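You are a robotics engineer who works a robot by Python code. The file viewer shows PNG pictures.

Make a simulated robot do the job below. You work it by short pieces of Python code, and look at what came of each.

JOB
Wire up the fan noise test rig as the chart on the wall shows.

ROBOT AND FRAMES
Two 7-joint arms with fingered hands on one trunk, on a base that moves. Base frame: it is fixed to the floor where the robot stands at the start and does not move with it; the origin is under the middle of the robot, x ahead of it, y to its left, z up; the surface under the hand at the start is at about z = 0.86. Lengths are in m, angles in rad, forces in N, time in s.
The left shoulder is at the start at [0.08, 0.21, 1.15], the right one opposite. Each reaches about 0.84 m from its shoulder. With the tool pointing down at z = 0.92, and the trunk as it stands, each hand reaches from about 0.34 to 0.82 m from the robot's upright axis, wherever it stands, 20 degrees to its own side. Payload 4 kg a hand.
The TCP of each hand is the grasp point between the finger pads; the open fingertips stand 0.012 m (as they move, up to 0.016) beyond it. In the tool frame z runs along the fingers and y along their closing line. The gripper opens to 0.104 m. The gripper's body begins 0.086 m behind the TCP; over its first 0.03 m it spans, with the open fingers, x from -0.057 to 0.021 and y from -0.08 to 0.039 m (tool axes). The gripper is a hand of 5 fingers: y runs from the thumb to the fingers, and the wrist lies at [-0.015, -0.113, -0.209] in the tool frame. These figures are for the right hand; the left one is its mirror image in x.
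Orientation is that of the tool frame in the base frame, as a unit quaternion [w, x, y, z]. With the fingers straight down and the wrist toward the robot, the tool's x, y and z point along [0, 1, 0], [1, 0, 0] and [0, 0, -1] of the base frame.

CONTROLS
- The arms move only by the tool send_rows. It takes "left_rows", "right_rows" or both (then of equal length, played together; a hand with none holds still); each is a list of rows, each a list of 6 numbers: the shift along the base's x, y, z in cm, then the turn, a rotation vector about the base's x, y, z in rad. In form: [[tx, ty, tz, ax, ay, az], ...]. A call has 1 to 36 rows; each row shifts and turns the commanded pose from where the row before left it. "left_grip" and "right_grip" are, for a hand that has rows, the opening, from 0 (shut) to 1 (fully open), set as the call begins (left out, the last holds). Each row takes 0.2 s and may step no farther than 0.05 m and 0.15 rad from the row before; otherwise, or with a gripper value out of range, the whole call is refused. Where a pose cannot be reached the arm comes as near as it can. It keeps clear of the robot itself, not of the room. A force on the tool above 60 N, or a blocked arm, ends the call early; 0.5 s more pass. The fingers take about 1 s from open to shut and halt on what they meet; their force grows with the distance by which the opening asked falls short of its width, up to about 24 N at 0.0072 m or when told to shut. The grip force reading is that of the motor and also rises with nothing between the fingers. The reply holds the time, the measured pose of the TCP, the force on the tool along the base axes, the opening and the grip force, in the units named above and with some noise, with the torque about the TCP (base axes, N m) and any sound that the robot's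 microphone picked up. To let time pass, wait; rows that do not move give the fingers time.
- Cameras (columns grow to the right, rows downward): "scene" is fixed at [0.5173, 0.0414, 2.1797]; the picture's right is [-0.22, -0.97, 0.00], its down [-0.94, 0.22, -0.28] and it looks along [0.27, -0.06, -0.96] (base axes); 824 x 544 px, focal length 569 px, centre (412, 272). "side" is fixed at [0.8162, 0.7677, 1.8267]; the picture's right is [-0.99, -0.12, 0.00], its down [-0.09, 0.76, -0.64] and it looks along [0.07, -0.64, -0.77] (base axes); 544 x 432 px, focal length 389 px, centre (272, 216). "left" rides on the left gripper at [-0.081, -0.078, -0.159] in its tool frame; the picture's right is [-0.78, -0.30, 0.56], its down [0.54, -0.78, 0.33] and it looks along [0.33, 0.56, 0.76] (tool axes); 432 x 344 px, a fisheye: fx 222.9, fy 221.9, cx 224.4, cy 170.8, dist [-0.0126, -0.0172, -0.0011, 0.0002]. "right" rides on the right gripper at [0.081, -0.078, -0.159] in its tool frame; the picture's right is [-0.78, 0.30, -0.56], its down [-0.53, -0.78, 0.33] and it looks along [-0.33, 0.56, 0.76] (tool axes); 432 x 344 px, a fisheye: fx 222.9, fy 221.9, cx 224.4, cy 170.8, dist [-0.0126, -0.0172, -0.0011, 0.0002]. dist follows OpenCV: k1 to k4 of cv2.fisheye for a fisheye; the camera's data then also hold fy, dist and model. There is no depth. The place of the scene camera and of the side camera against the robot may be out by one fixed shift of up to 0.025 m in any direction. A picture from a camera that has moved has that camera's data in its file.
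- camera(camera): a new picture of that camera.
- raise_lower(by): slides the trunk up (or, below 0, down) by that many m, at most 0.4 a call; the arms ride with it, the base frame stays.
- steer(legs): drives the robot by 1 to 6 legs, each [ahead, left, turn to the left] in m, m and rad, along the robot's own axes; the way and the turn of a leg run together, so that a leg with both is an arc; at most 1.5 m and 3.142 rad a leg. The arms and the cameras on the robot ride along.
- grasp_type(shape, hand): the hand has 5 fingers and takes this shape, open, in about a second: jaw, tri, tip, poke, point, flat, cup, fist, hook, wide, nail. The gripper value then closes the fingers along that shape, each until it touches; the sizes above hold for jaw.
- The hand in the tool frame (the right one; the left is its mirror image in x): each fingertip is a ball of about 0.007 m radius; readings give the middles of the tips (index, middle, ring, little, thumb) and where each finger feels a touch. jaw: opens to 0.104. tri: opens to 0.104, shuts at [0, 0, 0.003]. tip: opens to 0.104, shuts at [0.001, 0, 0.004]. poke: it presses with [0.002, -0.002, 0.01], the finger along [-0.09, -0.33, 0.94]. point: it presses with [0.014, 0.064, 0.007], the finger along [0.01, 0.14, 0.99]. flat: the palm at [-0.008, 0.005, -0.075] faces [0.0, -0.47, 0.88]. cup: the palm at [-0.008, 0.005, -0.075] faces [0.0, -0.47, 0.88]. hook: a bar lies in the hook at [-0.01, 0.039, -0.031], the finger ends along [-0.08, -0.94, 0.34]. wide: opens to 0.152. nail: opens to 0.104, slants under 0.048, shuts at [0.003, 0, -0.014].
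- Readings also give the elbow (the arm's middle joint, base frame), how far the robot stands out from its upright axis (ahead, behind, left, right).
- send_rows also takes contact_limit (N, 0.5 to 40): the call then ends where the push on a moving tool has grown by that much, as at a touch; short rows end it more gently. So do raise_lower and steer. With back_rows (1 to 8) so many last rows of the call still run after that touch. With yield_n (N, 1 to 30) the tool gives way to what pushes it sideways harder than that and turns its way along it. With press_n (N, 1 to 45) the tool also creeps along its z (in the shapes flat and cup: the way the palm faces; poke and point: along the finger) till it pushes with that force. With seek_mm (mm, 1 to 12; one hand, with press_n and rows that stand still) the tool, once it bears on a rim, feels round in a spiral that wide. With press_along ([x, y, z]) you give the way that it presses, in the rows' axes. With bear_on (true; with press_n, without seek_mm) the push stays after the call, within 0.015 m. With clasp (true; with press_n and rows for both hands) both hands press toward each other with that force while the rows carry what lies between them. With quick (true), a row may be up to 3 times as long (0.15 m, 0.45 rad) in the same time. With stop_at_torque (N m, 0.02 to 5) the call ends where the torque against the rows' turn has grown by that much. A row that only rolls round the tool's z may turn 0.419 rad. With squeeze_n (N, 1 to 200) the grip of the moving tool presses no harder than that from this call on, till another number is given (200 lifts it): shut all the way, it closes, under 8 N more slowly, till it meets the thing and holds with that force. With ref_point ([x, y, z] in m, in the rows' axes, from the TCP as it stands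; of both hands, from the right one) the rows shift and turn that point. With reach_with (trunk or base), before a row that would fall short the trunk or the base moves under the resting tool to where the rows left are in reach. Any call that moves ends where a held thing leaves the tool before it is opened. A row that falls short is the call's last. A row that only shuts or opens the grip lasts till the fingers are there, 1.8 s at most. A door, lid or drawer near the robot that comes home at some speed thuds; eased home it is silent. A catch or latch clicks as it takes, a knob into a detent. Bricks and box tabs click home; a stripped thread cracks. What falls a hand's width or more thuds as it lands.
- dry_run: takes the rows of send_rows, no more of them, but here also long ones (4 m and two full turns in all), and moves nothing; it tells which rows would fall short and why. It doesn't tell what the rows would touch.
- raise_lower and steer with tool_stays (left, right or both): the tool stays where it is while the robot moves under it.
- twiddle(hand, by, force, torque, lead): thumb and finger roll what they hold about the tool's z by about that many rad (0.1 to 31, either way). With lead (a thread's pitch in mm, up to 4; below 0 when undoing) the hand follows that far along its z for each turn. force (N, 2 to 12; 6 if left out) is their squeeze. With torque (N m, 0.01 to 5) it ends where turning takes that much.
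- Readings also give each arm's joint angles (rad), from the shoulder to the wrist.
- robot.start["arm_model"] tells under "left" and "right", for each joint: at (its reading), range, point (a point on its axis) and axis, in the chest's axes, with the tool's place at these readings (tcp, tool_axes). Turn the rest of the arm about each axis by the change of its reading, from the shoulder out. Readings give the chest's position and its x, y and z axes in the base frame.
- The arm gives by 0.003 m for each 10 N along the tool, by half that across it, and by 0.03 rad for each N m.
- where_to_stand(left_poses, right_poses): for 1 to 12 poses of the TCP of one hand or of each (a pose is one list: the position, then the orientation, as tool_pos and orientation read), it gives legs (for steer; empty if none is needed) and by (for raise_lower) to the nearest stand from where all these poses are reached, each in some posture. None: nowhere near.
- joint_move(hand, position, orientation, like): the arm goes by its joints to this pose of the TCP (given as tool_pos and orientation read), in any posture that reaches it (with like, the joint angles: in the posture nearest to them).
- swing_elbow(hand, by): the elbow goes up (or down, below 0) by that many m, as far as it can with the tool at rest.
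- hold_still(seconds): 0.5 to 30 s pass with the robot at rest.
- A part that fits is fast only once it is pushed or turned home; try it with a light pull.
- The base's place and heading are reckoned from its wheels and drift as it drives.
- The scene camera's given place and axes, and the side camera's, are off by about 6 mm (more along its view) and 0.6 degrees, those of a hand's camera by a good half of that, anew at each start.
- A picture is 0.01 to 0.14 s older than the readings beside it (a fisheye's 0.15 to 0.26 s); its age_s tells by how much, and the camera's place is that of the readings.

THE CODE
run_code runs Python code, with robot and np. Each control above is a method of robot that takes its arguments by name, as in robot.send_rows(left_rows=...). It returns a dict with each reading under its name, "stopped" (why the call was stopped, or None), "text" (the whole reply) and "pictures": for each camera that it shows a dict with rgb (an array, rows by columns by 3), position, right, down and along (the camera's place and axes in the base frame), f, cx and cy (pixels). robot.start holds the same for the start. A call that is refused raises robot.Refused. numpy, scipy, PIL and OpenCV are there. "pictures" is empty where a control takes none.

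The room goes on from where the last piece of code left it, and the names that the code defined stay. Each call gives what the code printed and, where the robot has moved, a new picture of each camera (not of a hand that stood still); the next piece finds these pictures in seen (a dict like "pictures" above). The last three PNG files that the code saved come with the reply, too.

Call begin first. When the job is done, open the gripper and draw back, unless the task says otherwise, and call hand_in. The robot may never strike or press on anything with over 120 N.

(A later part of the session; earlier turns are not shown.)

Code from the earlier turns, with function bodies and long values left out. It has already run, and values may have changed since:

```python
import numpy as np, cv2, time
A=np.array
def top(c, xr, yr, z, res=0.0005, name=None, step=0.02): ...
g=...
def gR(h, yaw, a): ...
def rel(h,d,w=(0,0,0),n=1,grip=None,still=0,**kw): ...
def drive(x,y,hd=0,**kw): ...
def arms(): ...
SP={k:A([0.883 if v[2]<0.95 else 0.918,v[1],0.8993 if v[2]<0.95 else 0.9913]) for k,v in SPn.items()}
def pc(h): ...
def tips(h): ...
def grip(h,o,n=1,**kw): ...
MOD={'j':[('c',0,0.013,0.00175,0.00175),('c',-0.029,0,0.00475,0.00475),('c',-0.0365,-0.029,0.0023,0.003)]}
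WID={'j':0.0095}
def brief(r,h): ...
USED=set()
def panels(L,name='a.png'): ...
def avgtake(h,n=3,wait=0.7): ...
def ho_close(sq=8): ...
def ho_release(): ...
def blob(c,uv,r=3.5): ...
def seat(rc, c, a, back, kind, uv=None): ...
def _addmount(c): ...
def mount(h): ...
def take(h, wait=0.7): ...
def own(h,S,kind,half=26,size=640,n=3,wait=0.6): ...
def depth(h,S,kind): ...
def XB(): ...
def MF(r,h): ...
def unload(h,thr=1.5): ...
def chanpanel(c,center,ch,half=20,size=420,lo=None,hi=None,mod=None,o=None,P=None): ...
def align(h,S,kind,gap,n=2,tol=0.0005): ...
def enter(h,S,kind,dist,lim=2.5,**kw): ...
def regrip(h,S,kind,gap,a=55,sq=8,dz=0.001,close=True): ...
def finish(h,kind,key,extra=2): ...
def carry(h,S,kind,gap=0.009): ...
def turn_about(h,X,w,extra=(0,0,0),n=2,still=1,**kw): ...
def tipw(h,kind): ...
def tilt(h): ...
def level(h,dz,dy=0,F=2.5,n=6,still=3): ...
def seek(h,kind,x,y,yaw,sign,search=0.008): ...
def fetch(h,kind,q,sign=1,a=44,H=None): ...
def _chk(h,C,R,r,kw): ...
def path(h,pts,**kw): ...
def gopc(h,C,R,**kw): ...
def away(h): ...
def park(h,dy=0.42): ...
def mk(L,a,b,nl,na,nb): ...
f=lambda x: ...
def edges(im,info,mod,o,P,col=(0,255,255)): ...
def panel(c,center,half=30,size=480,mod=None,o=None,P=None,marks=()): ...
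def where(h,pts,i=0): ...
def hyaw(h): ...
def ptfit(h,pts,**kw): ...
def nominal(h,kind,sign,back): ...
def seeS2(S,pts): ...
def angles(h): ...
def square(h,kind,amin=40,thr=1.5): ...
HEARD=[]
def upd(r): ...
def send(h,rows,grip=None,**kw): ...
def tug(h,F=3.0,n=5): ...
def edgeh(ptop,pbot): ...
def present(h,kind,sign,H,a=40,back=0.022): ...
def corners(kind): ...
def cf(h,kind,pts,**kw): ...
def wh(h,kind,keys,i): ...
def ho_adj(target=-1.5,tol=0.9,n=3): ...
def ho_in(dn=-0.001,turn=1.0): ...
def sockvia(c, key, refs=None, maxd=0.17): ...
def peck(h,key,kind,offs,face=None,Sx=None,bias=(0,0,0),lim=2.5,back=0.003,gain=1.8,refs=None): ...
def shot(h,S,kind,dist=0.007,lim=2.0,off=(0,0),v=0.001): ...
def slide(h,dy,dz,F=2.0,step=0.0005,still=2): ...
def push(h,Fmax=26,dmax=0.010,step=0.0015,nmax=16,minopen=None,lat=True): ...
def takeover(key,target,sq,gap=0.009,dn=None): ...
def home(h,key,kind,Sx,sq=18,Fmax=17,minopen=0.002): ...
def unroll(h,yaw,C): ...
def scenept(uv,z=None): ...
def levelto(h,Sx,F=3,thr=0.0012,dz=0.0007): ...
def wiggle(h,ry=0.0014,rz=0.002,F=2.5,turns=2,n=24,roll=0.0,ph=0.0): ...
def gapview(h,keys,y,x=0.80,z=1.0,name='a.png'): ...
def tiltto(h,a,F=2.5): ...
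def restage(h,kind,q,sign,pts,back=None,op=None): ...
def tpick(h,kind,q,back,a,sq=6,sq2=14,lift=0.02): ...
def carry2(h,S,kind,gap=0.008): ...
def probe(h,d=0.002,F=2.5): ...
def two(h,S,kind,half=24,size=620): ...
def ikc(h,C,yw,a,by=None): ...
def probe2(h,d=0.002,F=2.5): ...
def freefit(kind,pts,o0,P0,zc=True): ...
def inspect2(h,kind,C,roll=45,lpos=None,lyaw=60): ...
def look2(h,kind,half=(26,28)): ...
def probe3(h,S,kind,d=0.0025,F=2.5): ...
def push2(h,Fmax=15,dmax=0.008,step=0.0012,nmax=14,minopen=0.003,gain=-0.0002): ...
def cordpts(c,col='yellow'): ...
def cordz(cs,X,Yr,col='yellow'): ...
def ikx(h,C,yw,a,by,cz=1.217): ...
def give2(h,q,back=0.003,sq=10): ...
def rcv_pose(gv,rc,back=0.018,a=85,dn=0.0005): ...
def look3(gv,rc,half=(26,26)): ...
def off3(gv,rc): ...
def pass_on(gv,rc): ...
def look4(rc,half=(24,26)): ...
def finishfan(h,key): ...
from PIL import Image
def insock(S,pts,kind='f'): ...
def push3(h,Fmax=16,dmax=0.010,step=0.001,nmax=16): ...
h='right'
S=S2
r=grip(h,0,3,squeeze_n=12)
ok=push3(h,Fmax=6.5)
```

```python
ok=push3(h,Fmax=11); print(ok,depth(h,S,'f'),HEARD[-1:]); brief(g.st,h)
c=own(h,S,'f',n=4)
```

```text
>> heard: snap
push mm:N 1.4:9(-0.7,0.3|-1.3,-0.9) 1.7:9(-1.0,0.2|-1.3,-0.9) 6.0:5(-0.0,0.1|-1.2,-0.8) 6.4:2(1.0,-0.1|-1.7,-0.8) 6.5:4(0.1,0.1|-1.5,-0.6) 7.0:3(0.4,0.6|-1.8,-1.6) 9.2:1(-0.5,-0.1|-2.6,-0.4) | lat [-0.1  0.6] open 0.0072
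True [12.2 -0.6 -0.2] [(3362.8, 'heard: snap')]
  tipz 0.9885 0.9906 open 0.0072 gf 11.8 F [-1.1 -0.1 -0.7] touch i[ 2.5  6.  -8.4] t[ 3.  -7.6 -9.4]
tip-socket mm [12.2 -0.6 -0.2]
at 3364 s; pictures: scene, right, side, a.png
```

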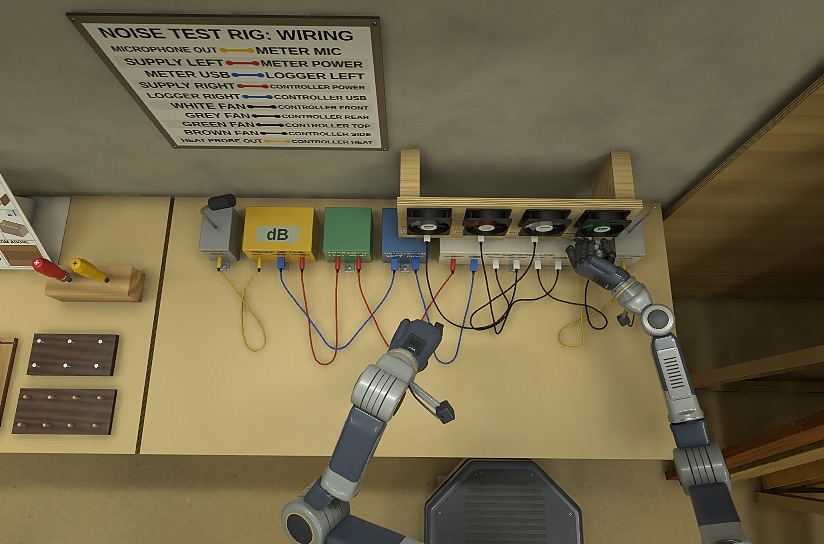

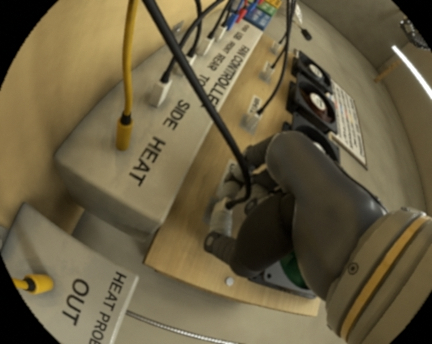

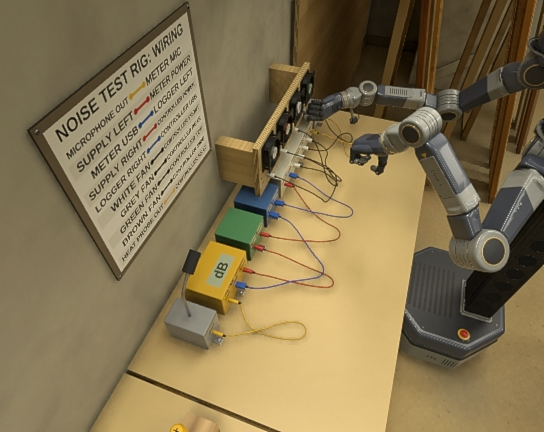

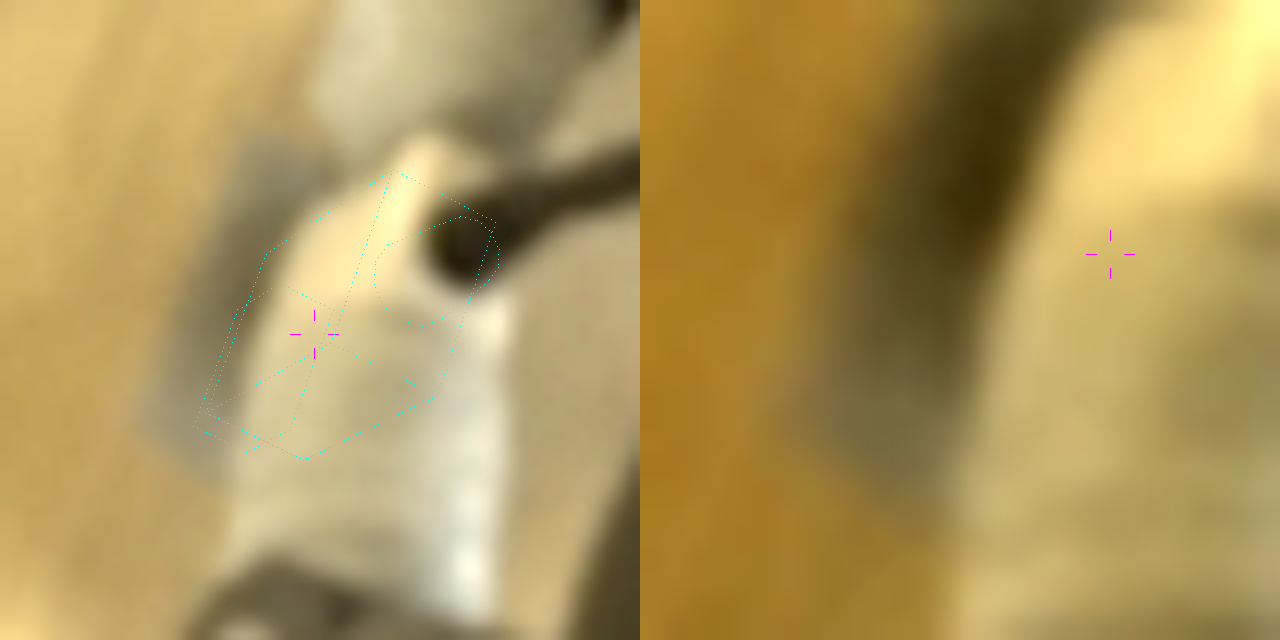

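```python
grip(h,(WID['f']+0.013)/0.104,5); brief(g.st,h)
r=rel(h,[-0.022,0,0.002],n=9,still=1,contact_limit=3); print(r['stopped'])
r=rel(h,[-0.016,0,0.006],n=6,still=1,contact_limit=3); print(r['stopped'])
ca=avgtake(h); panels([panel(ca,S-[0.01,0,0],22,620,MOD['f'],S,np.eye(3),[S])]); print(((pc(h)-S)*1e3).round(1))
```

```text
tipz 0.9927 0.9935 open 0.0260 gf 0.0 F [-0.1 -0.7  1.6] touch i[ 3.3  5.6 -7.6] t[ 2.1 -7.7 -8.9]
None
None
[-54.5   1.5   8.7]
at 3371 s; pictures: scene, right, side, a.png
```

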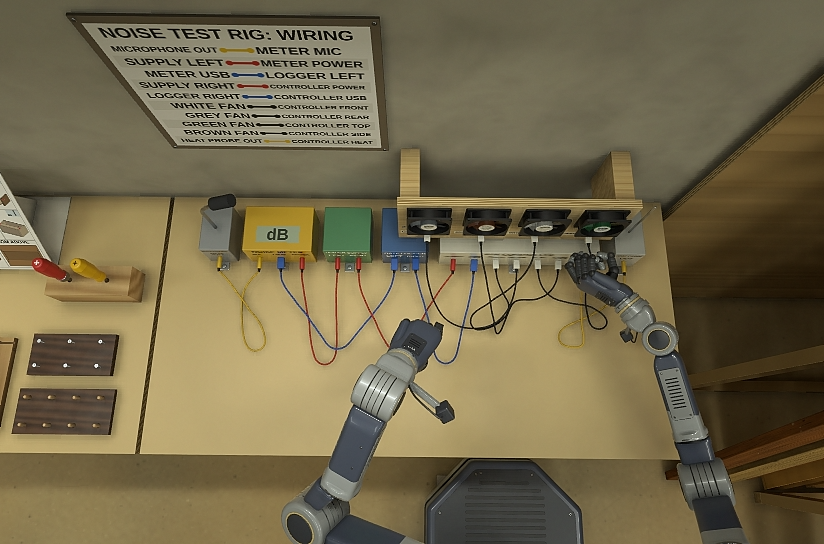

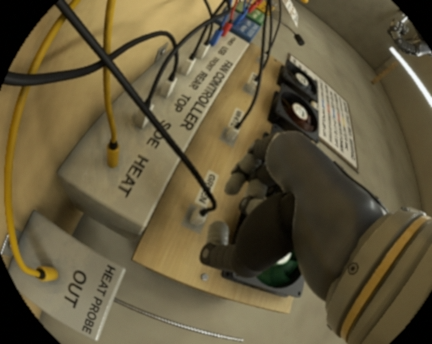

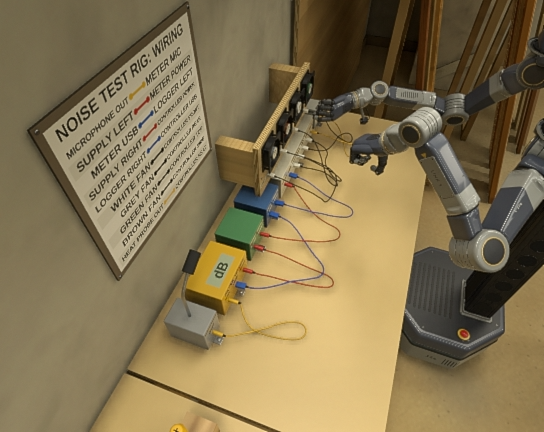

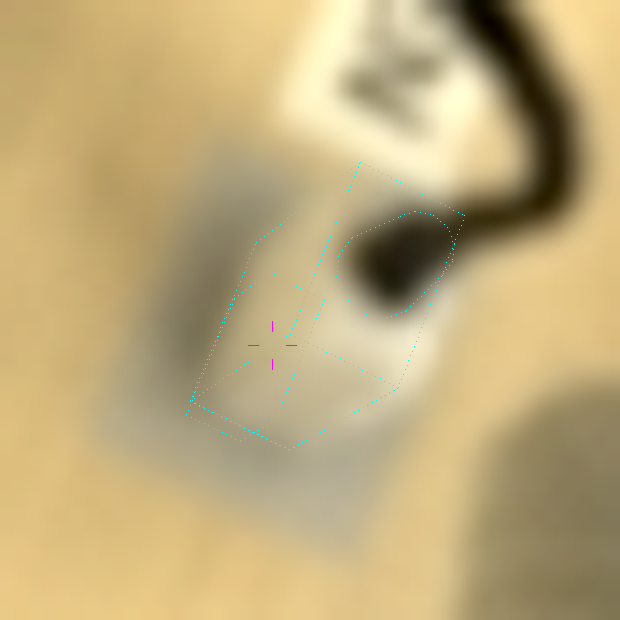

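```python
RR=gR(h,0,80); C=S+A([-0.0365,0.0015,0.0015])
r=path(h,[(C+[-0.008,0,0.002],RR)],step=0.006,astep=0.04)
r=rel(h,C-pc(h),n=6,still=2,contact_limit=2.0); print(r['stopped'],((pc(h)-S)*1e3).round(1))
r=grip(h,0.012/0.104,4,squeeze_n=5); brief(r,h); print(((tips(h)-S)*1e3).round(1).tolist())
ca=avgtake(h); panels([panel(ca,S-[0.022,0,0],26,620,MOD['f'],S,np.eye(3),[S])])
```

```text
low elbow [ 0.4109 -0.4524  0.9859]
None [-36.3   1.7   2.7]
  tipz 0.9927 0.9935 open 0.0118 gf 0.1 F [0.1 0.  0.1] touch -
[[-36.5, 14.0, 1.6], [-37.3, -11.8, 2.4]]
at 3376 s; pictures: scene, right, side, a.png
```

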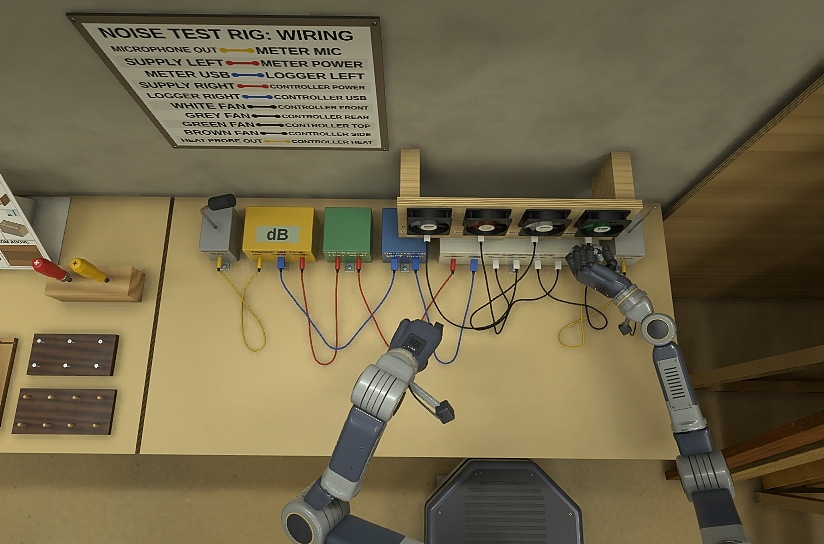

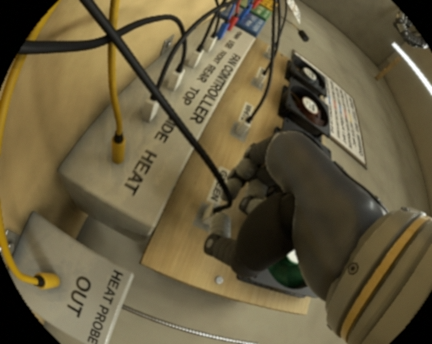

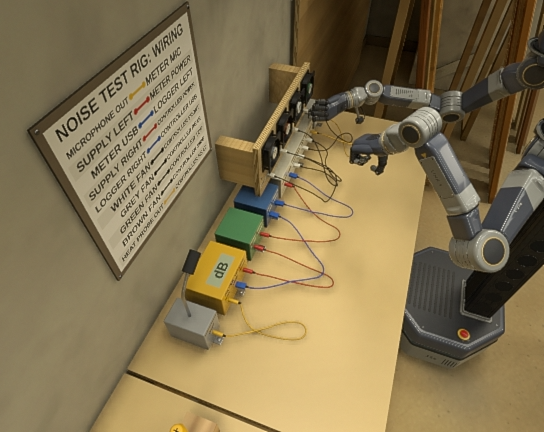

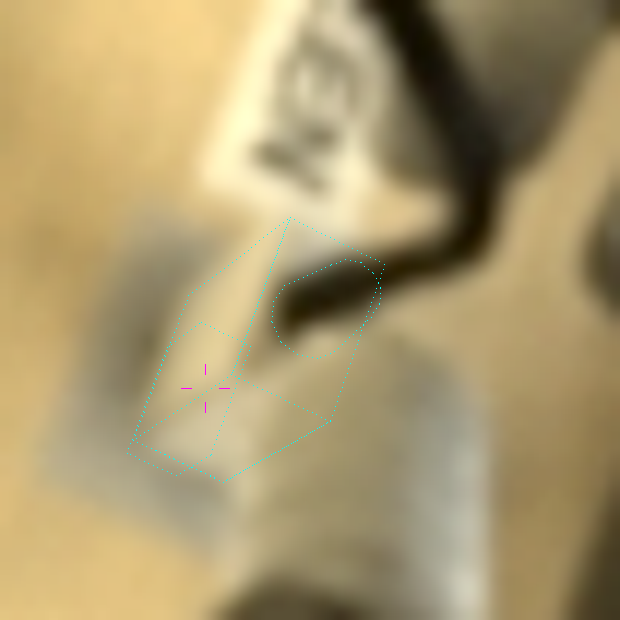

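```python
r=rel(h,[0.001,0,-0.0008],n=2,still=2)
r=grip(h,0,5,squeeze_n=5); brief(r,h); print(((tips(h)-S)*1e3).round(1).tolist())
r=rel(h,[0.006,0,0],n=8,still=2,contact_limit=2.0); brief(r,h); print(((tips(h)-S)*1e3).round(1).tolist())
ok=push3(h,Fmax=10.5,dmax=0.005); print(ok); brief(g.st,h); print(((tips(h)-S)*1e3).round(1).tolist())
unload(h); brief(g.st,h); print(((tips(h)-S)*1e3).round(1).tolist())
ca=avgtake(h); panels([panel(ca,S-[0.022,0,0],26,620,MOD['f'],S,np.eye(3),[S])])
```

```text
tipz 0.9902 0.9922 open 0.0010 gf 5.4 F [-0.6  0.2  0.6] touch i[ 4.2 -0.1 -7.6] t[ 3.1 -4.7 -9.8]
[[-35.9, 7.0, -0.9], [-36.6, -9.9, 1.1]]
  tipz 0.9897 0.9919 open 0.0010 gf 5.5 F [-2.   0.5  0.6] touch i[ 4.2  0.6 -8.4] t[  3.   -5.9 -10. ] stopped in row 2 (right hand): the force on the tool changed by as much as was asked; the commanded pose now lies on the row's line, as far along as the tool got
[[-35.8, 7.0, -1.4], [-36.9, -8.4, 0.8]]
push mm:N -0.6:2(0.1,-0.0|-0.6,1.6) -0.3:4(0.0,0.4|-0.8,1.3) 0.8:7(-0.1,0.2|-1.2,0.2) 1.7:6(-0.2,0.6|-1.2,0.2) 0.8:8(0.0,0.2|-0.8,0.7) 3.0:9(0.7,0.6|-0.1,1.4) 3.0:9(0.7,0.2|-0.0,1.5) 2.6:10(0.2,1.2|-0.0,1.5) 6.0:9(0.6,1.0|-0.8,0.7) | lat [ 0.8 -0.1] open 0.0034
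False
  tipz 0.9903 0.9918 open 0.0034 gf 5.4 F [-8.4 -0.2  0.9] touch i[ 4.2  0.8 -9.5] t[  4.   -6.2 -11.3]
[[-30.0, 8.7, -0.8], [-30.6, -8.1, 0.7]]
  tipz 0.9906 0.9938 open 0.0001 gf 3.5 F [-0.5  0.9  1.8] touch i[ 4.3  1.1 -8.9] t[  3.6  -4.2 -12.4]
[[-31.4, 8.7, -0.5], [-31.2, -7.9, 2.7]]
at 3392 s; pictures: scene, right, side, a.png
```

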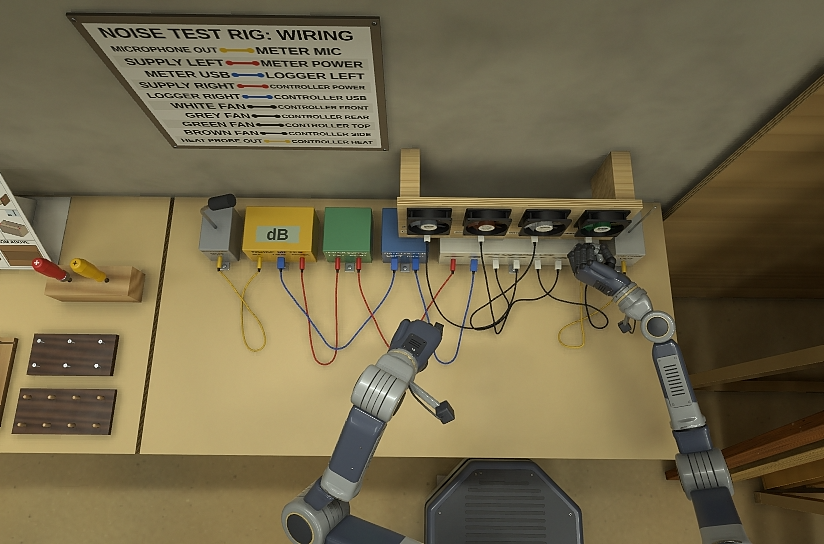

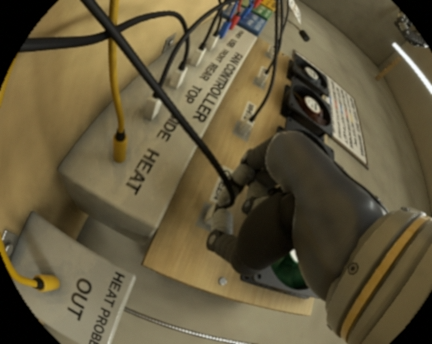

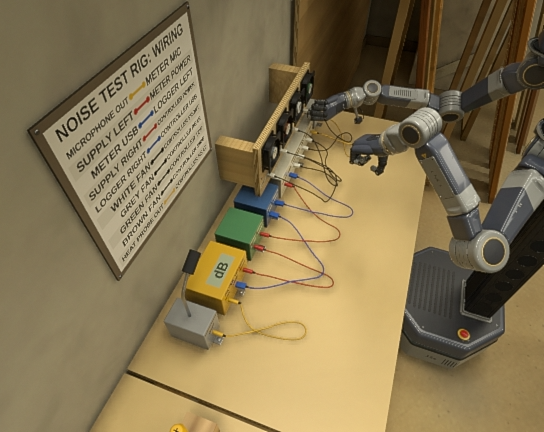

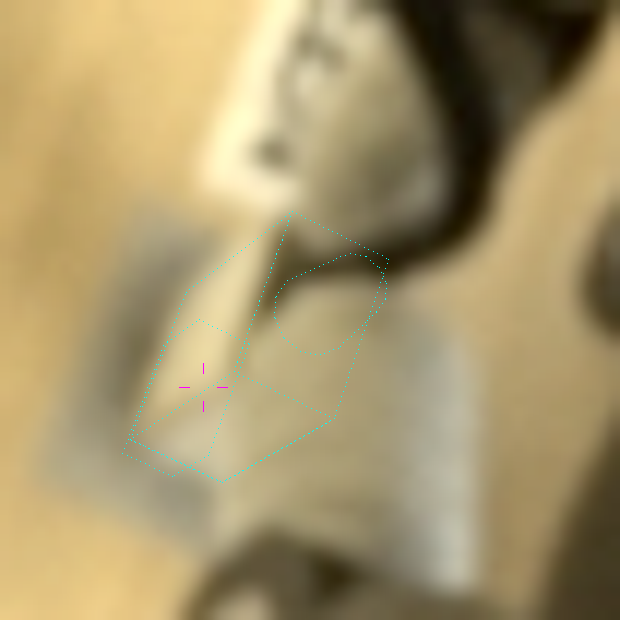

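```python
grip(h,(WID['f']+0.013)/0.104,5); USED.add('GREEN')
r=rel(h,[-0.025,0,0.006],n=8,still=1,contact_limit=2.5); print(r['stopped'])
r=rel(h,[-0.07,0,0.025],n=12,still=1,contact_limit=2.5); print(r['stopped']); brief(r,h)
if not r['stopped']:
    r=rel(h,[-0.07,0,0.04],n=12,still=1,contact_limit=2.5); print(r['stopped']); brief(r,h)
arms()
```

```text
None
None
  tipz 1.0254 1.0265 open 0.0252 gf 0.0 F [-0.5 -0.2  0.3] touch -
None
  tipz 1.0642 1.0653 open 0.0252 gf 0.0 F [-0.3 -1.4  0.4] touch -
left tcp [0.629 0.111 1.113] elbow [0.36  0.295 1.118] q [1.077, 1.267, -0.888, 1.726, 1.36, -1.628, -0.056]
right tcp [ 0.736 -0.259  1.064] elbow [ 0.312 -0.439  0.934] q [0.569, 0.37, -0.716, 1.845, 0.853, -0.785, -1.939]
chest [ 0.1411 -0.1674  1.2197] base [ 0.1613 -0.1659 -0.0492]
at 3403 s; pictures: scene, right, side
```

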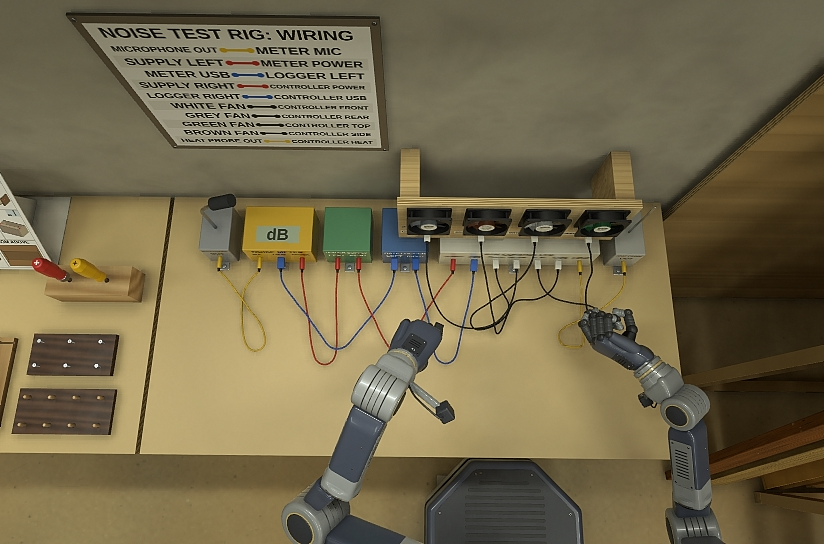

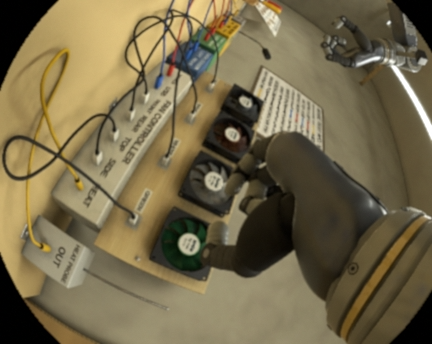

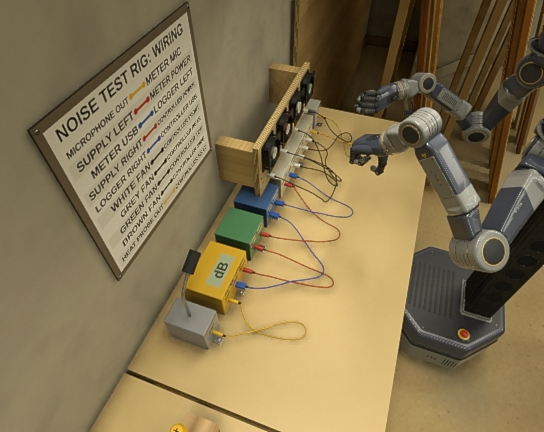

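```python
gopc('right',(0.66,-0.33,1.13),gR('right',0,70)); gopc('right',(0.58,-0.46,1.15),gR('right',0,65))
V=[]
for y in (0.10,-0.03,-0.16):
    gopc('left',(0.765,y,1.07),gR('left',85,0),step=0.03); V.append(avgtake('left'))
arms()
top(V[2],(0.79,0.93),(-0.38,-0.12),0.903,res=0.00022,name='a.png')
top(V[1],(0.79,0.93),(-0.24,0.02),0.903,res=0.00022,name='b.png')
top(V[0],(0.79,0.93),(-0.10,0.16),0.903,res=0.00022,name='c.png')
```

```text
low elbow [ 0.3374 -0.4895  0.9571]
low elbow [ 0.31   -0.5312  0.9693]
left tcp [ 0.767 -0.159  1.058] elbow [0.527 0.108 1.155] q [0.173, 1.377, -1.141, 1.225, 0.756, -1.466, 0.82]
right tcp [ 0.594 -0.46   1.149] elbow [ 0.31  -0.535  0.972] q [1.107, 0.663, -0.372, 2.059, 1.463, -1.669, -1.73]
chest [ 0.1412 -0.1698  1.2233] base [ 0.1613 -0.1659 -0.0492]
at 3413 s; pictures: scene, right, left, side, a.png, b.png, c.png
```

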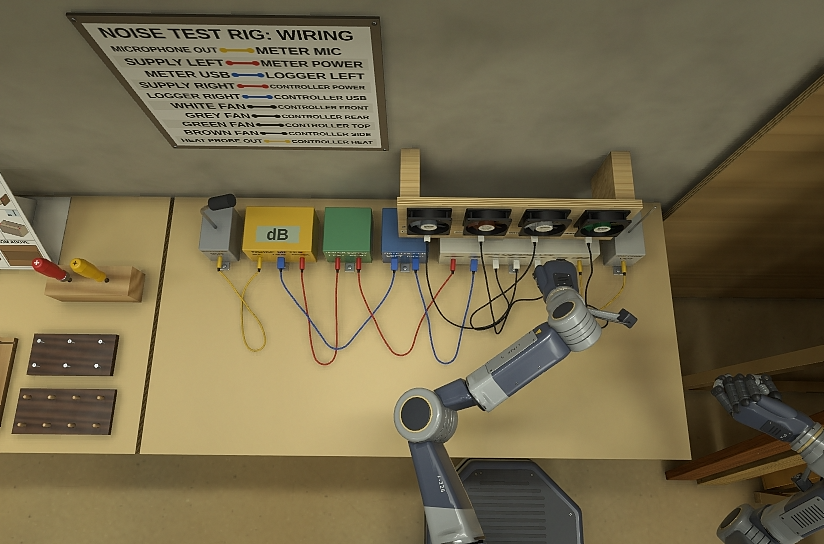

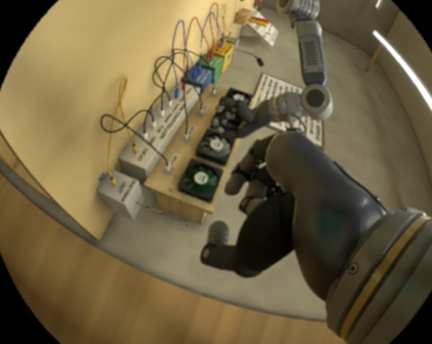

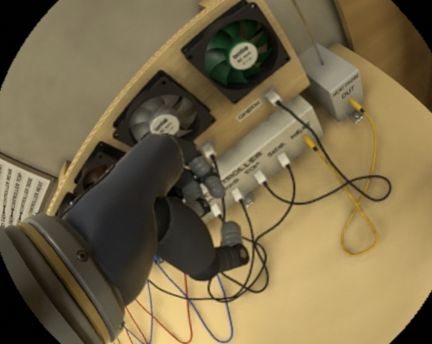

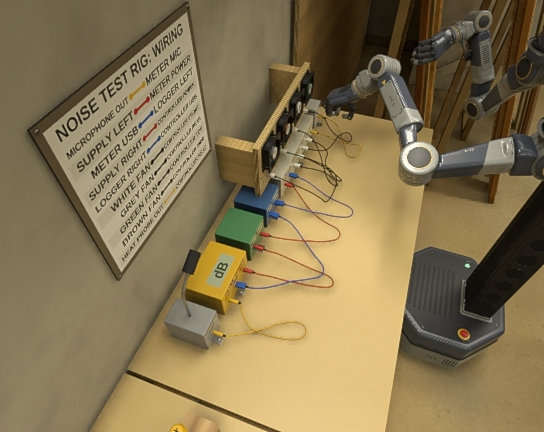

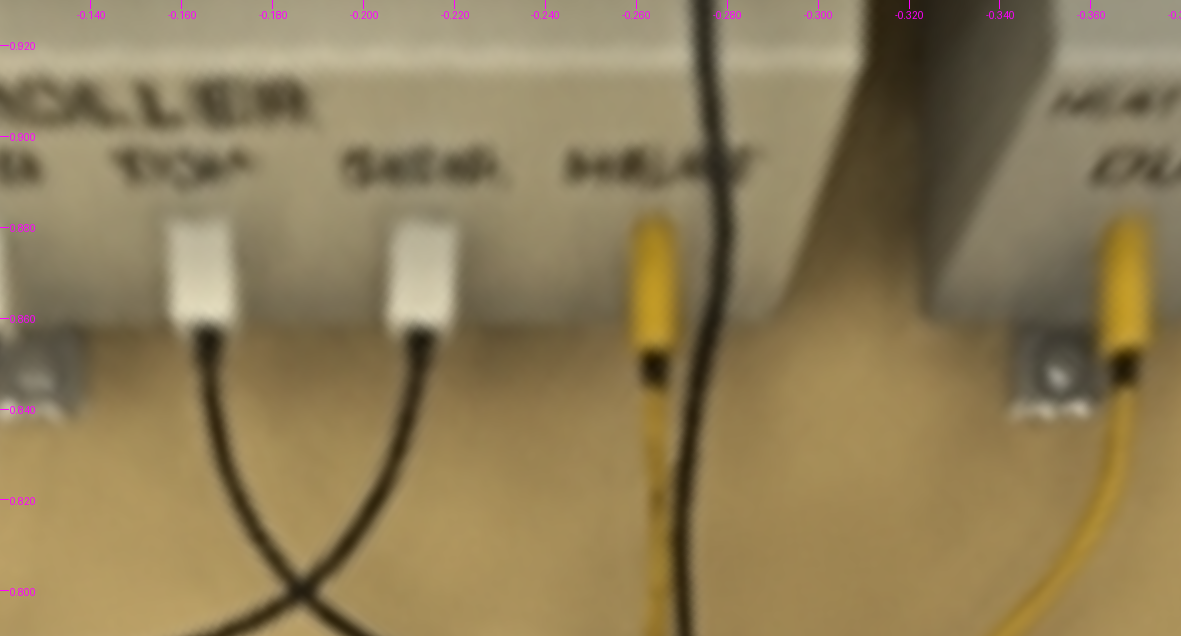

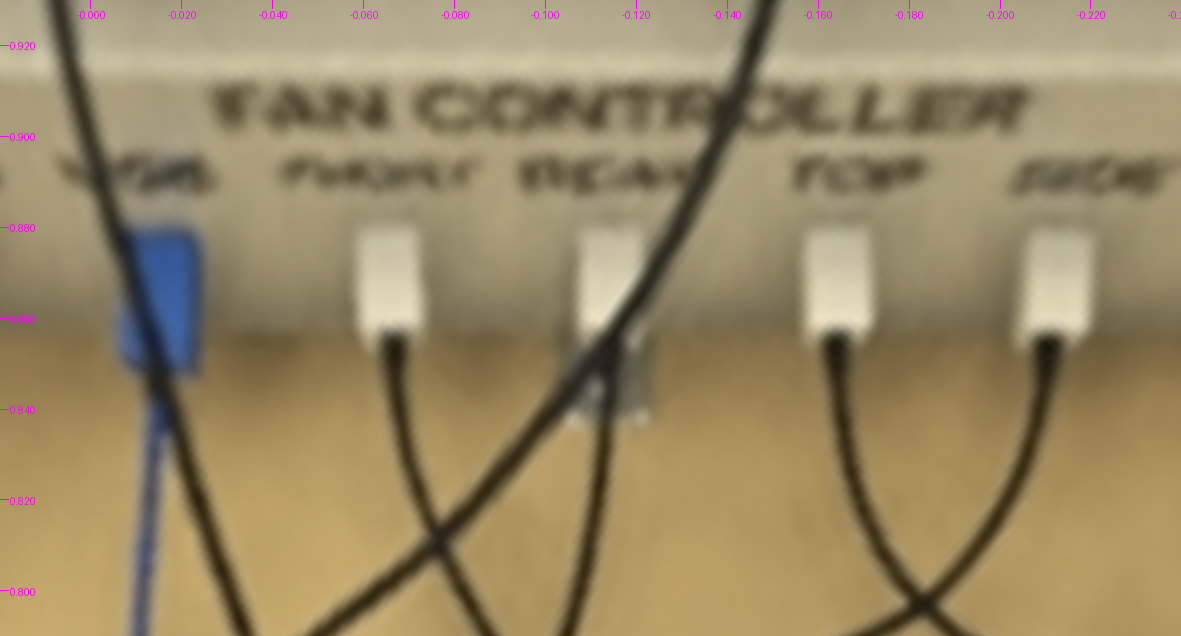

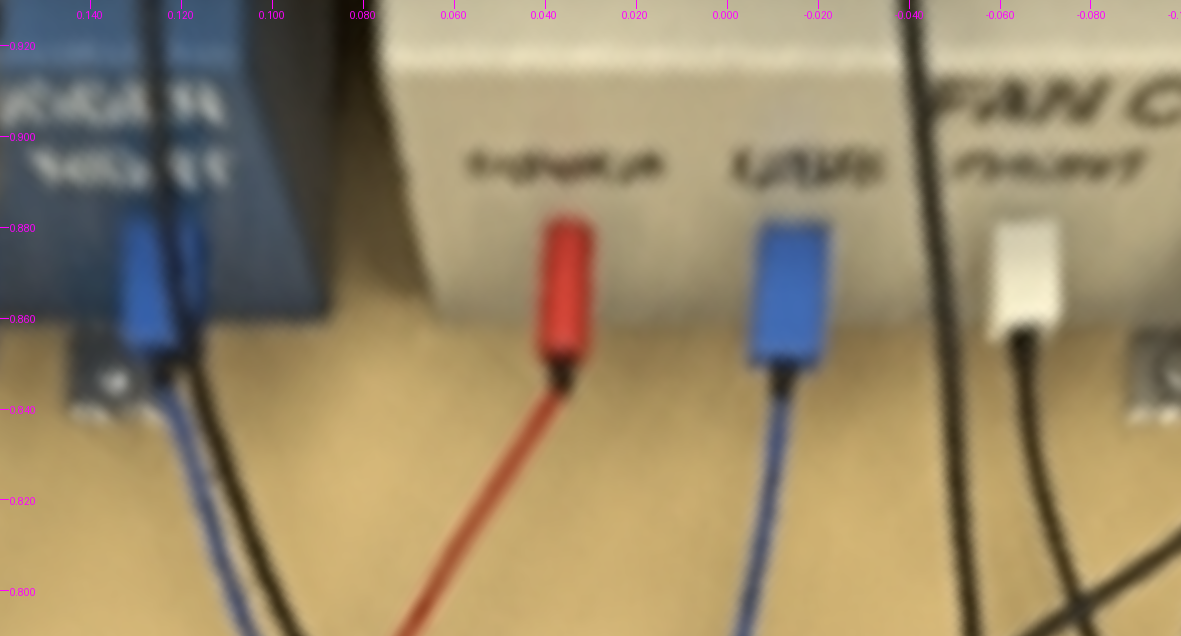

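```python
gopc('left',(0.765,0.21,1.07),gR('left',85,0),step=0.03); V.append(avgtake('left'))
ims=[]
for cc,y in ((V[3],0.10),(V[0],-0.02),(V[1],-0.14),(V[2],-0.26)):
    top(cc,(0.87,0.95),(y-0.03,y+0.03),0.995,res=0.0002,name='t.png'); ims.append(Image.open('t.png').convert('RGB').copy())
W=sum(i.width for i in ims); out=Image.new('RGB',(W,ims[0].height)); x=0
for i in ims: out.paste(i,(x,0)); x+=i.width
out.save('a.png')
import os; os.remove('t.png')
```

```text
at 3417 s; pictures: scene, left, side, a.png
```

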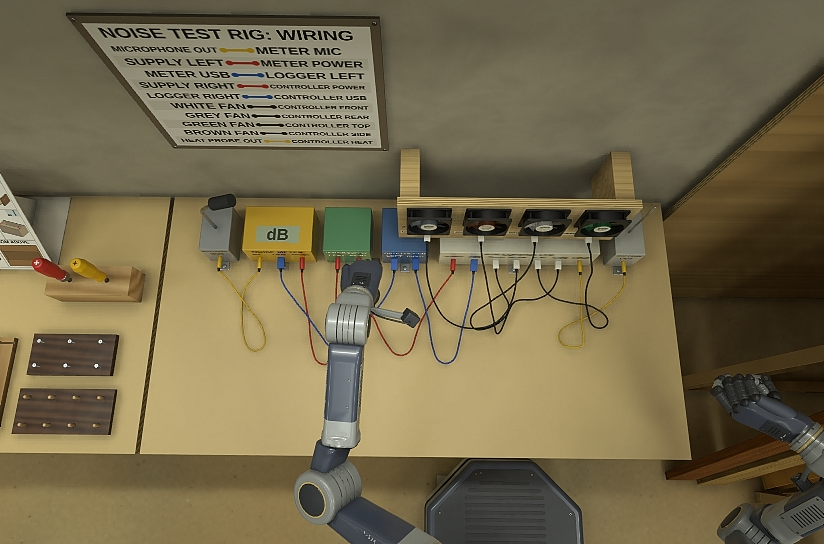

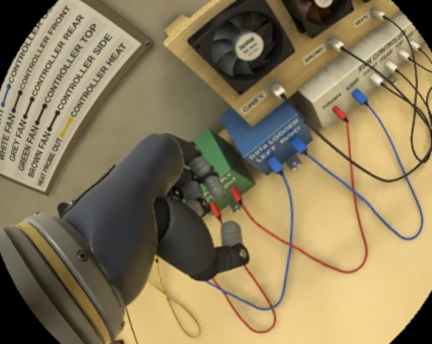

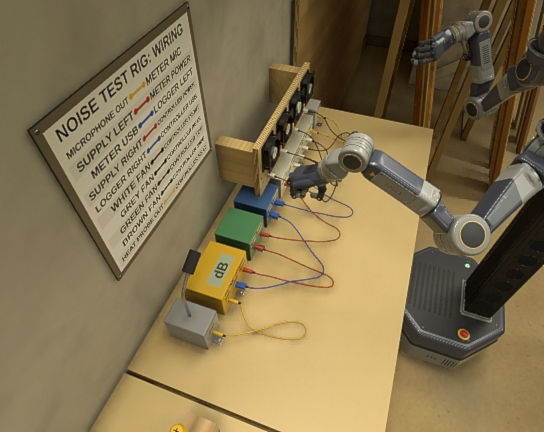

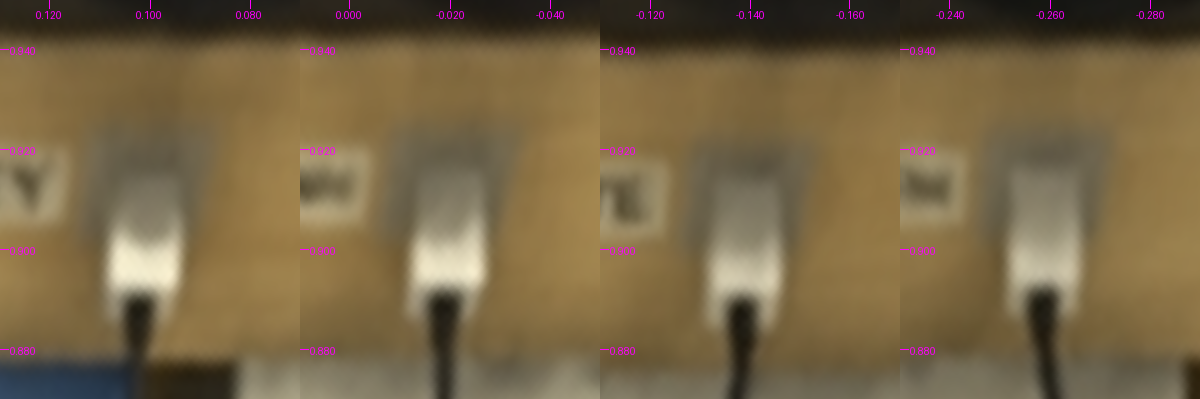

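```python
gopc('left',(0.66,0.10,1.12),gR('left',85,0),step=0.03)
gopc('right',(0.58,-0.44,1.15),gR('right',0,65))
drive(0.15,0.33,0); arms()
print({k:SP[k].round(4).tolist() for k in SP})
V2=[]
for y in (0.28,0.44,0.60):
    gopc('left',(0.77,y,1.02),gR('left',88,0),step=0.03); V2.append(avgtake('left'))
top(V2[0],(0.79,0.93),(0.08,0.34),0.903,res=0.00022,name='a.png')
top(V2[1],(0.79,0.93),(0.24,0.50),0.903,res=0.00022,name='b.png')
top(V2[2],(0.79,0.93),(0.39,0.65),0.903,res=0.00022,name='c.png')
```

```text
low elbow [ 0.3107 -0.5282  0.9657]
base [ 0.1509  0.3126 -0.5648] None
left tcp [0.655 0.582 1.104] elbow [0.371 0.773 1.128] q [1.016, 1.309, -0.948, 1.824, 1.091, -1.662, 0.459]
right tcp [0.586 0.038 1.145] elbow [ 0.293 -0.049  0.966] q [1.105, 0.641, -0.367, 2.161, 1.463, -1.667, -1.653]
chest [0.1529 0.3136 1.2184] base [ 0.1509  0.3126 -0.5648]
{'mic': [0.883, 0.5987, 0.8993], 'mMIC': [0.883, 0.5037, 0.8993], 'mUSB': [0.883, 0.4537, 0.8993], 'mPOW': [0.883, 0.4037, 0.8993], 'sL': [0.883, 0.319, 0.8993], 'sR': [0.883, 0.2691, 0.8993], 'lL': [0.883, 0.1838, 0.8993], 'lR': [0.883, 0.1336, 0.8993], 'cPOW': [0.883, 0.0438, 0.8993], 'cUSB': [0.883, -0.0063, 0.8993], 'cFRONT': [0.883, -0.0562, 0.8993], 'cREAR': [0.883, -0.1063, 0.8993], 'cTOP': [0.883, -0.1562, 0.8993], 'cSIDE': [0.883, -0.2061, 0.8993], 'cHEAT': [0.883, -0.256, 0.8993], 'GREY': [0.918, 0.1087, 0.9913], 'BROWN': [0.918, -0.0114, 0.9913], 'WHITE': [0.918, -0.1315, 0.9913], 'GREEN': [0.918, -0.2512, 0.9913], 'heat': [0.883, -0.3607, 0.8993]}
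at 3432 s; pictures: scene, right, left, side, a.png, b.png, c.png
```

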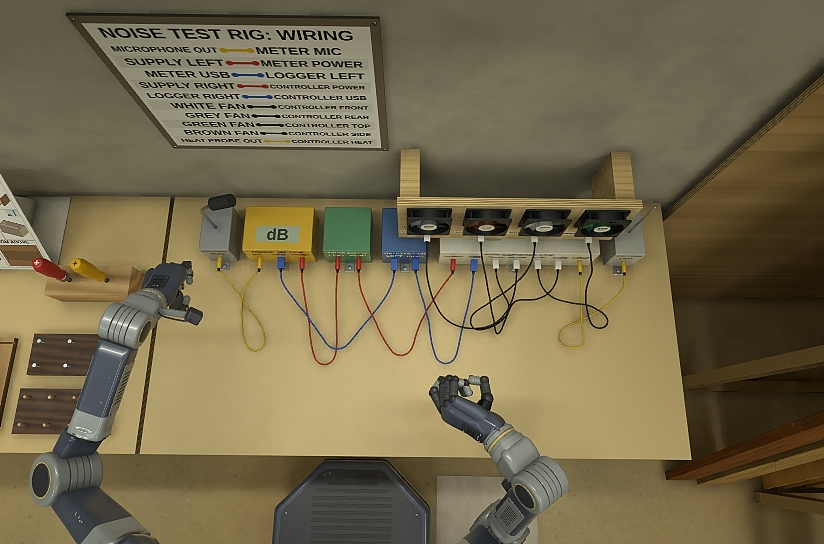

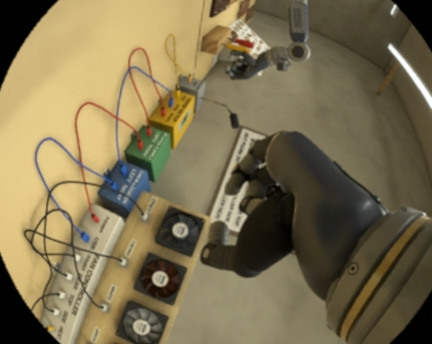

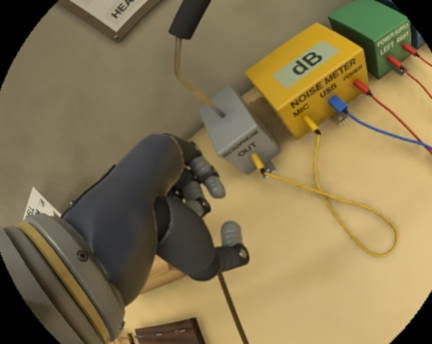

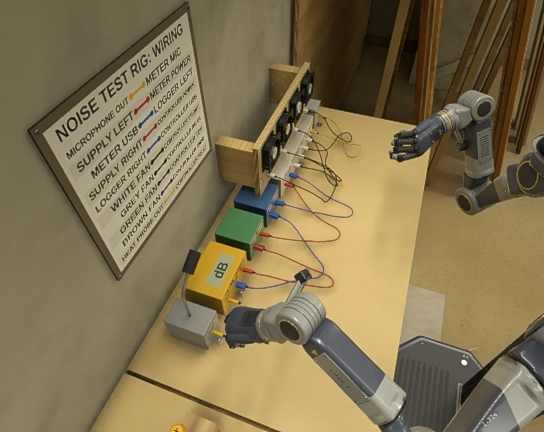

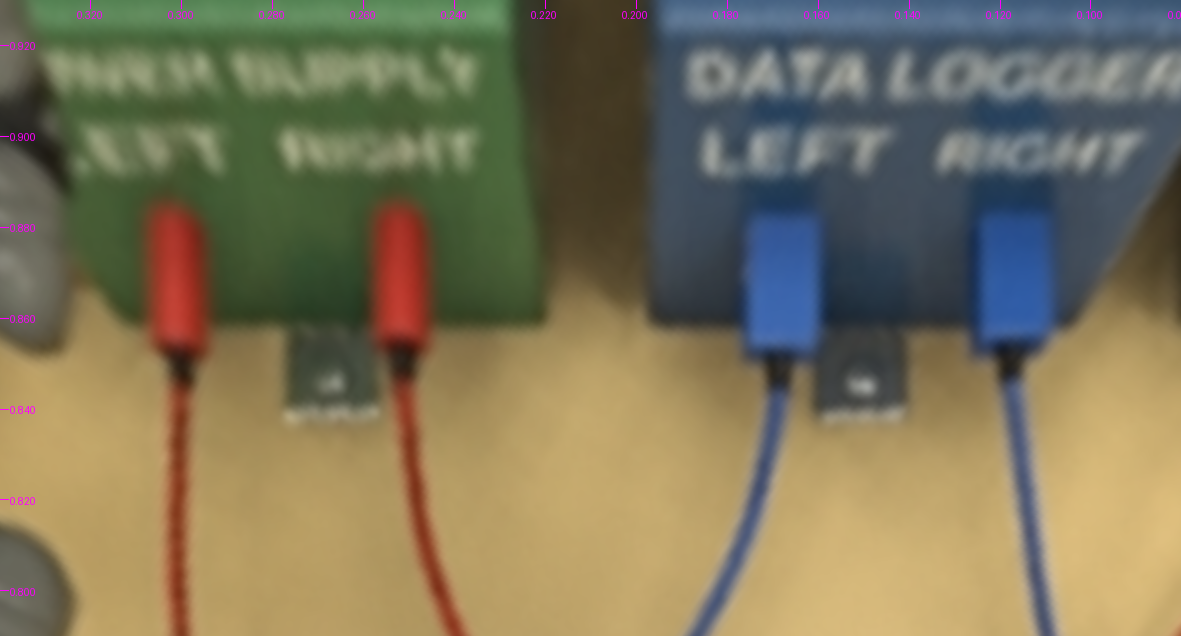

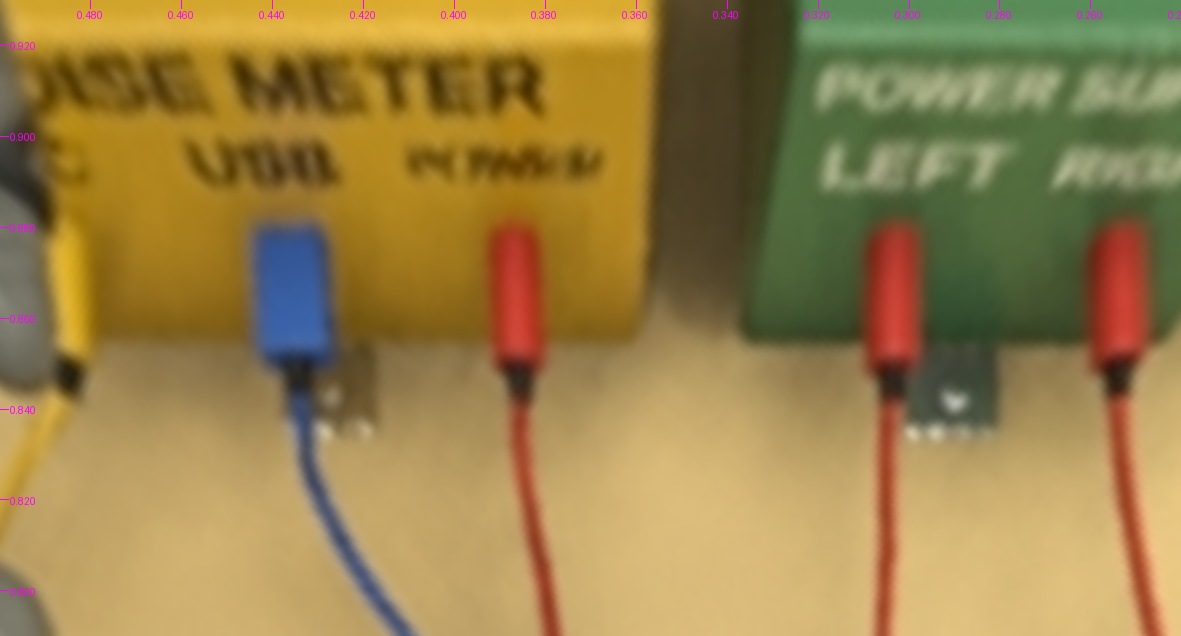

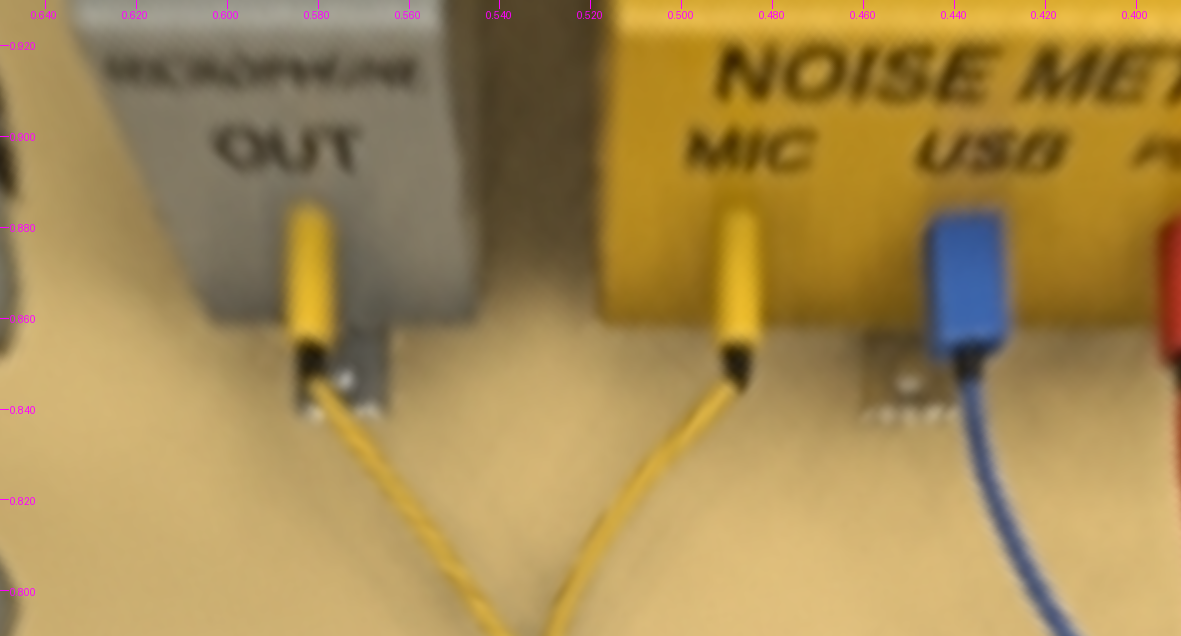

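```python
h='left'; S=A([0.882,0.436,0.8993]); print(MOD['u'],MOD['p'],WID)
gopc(h,(0.74,0.50,1.04),gR(h,45,25),step=0.03)
grip(h,0.024/0.104,3,squeeze_n=6)
gopc(h,(0.79,0.436,0.96),gR(h,0,55),step=0.02)
gopc(h,(0.822,0.435,0.918),gR(h,0,55),step=0.01)
ca=avgtake(h); panels([panel(ca,S-[0.02,0,0],30,620,MOD['u'],S,np.eye(3),[S])]); arms(); brief(g.st,h)
```

```text
[('b', 0, 0.009, 0.0059, 0.00225), ('b', -0.027, 0, 0.0075, 0.004), ('c', -0.0345, -0.027, 0.0023, 0.003)] [('c', 0, 0.009, 0.00275, 0.00275), ('c', -0.0275, 0, 0.0055, 0.0055), ('c', -0.035, -0.0275, 0.0023, 0.003)] {'j': 0.0095, 'p': 0.011, 'u': 0.015, 'f': 0.0132}
left tcp [0.833 0.436 0.912] elbow [0.415 0.708 1.072] q [0.731, 1.063, -1.506, 1.211, 1.611, -0.424, -1.787]
right tcp [0.588 0.039 1.144] elbow [ 0.294 -0.05   0.964] q [1.107, 0.641, -0.365, 2.162, 1.464, -1.669, -1.653]
chest [0.153  0.3119 1.2178] base [ 0.1508  0.3127 -0.5648]
  tipz 0.9186 0.9187 open 0.0239 gf 0.0 F [-0.1  0.7 -0.5] touch i[-1.8  4.7 -9.2] t[ -2.4  -9.6 -12.8]
at 3439 s; pictures: scene, left, side, a.png
```

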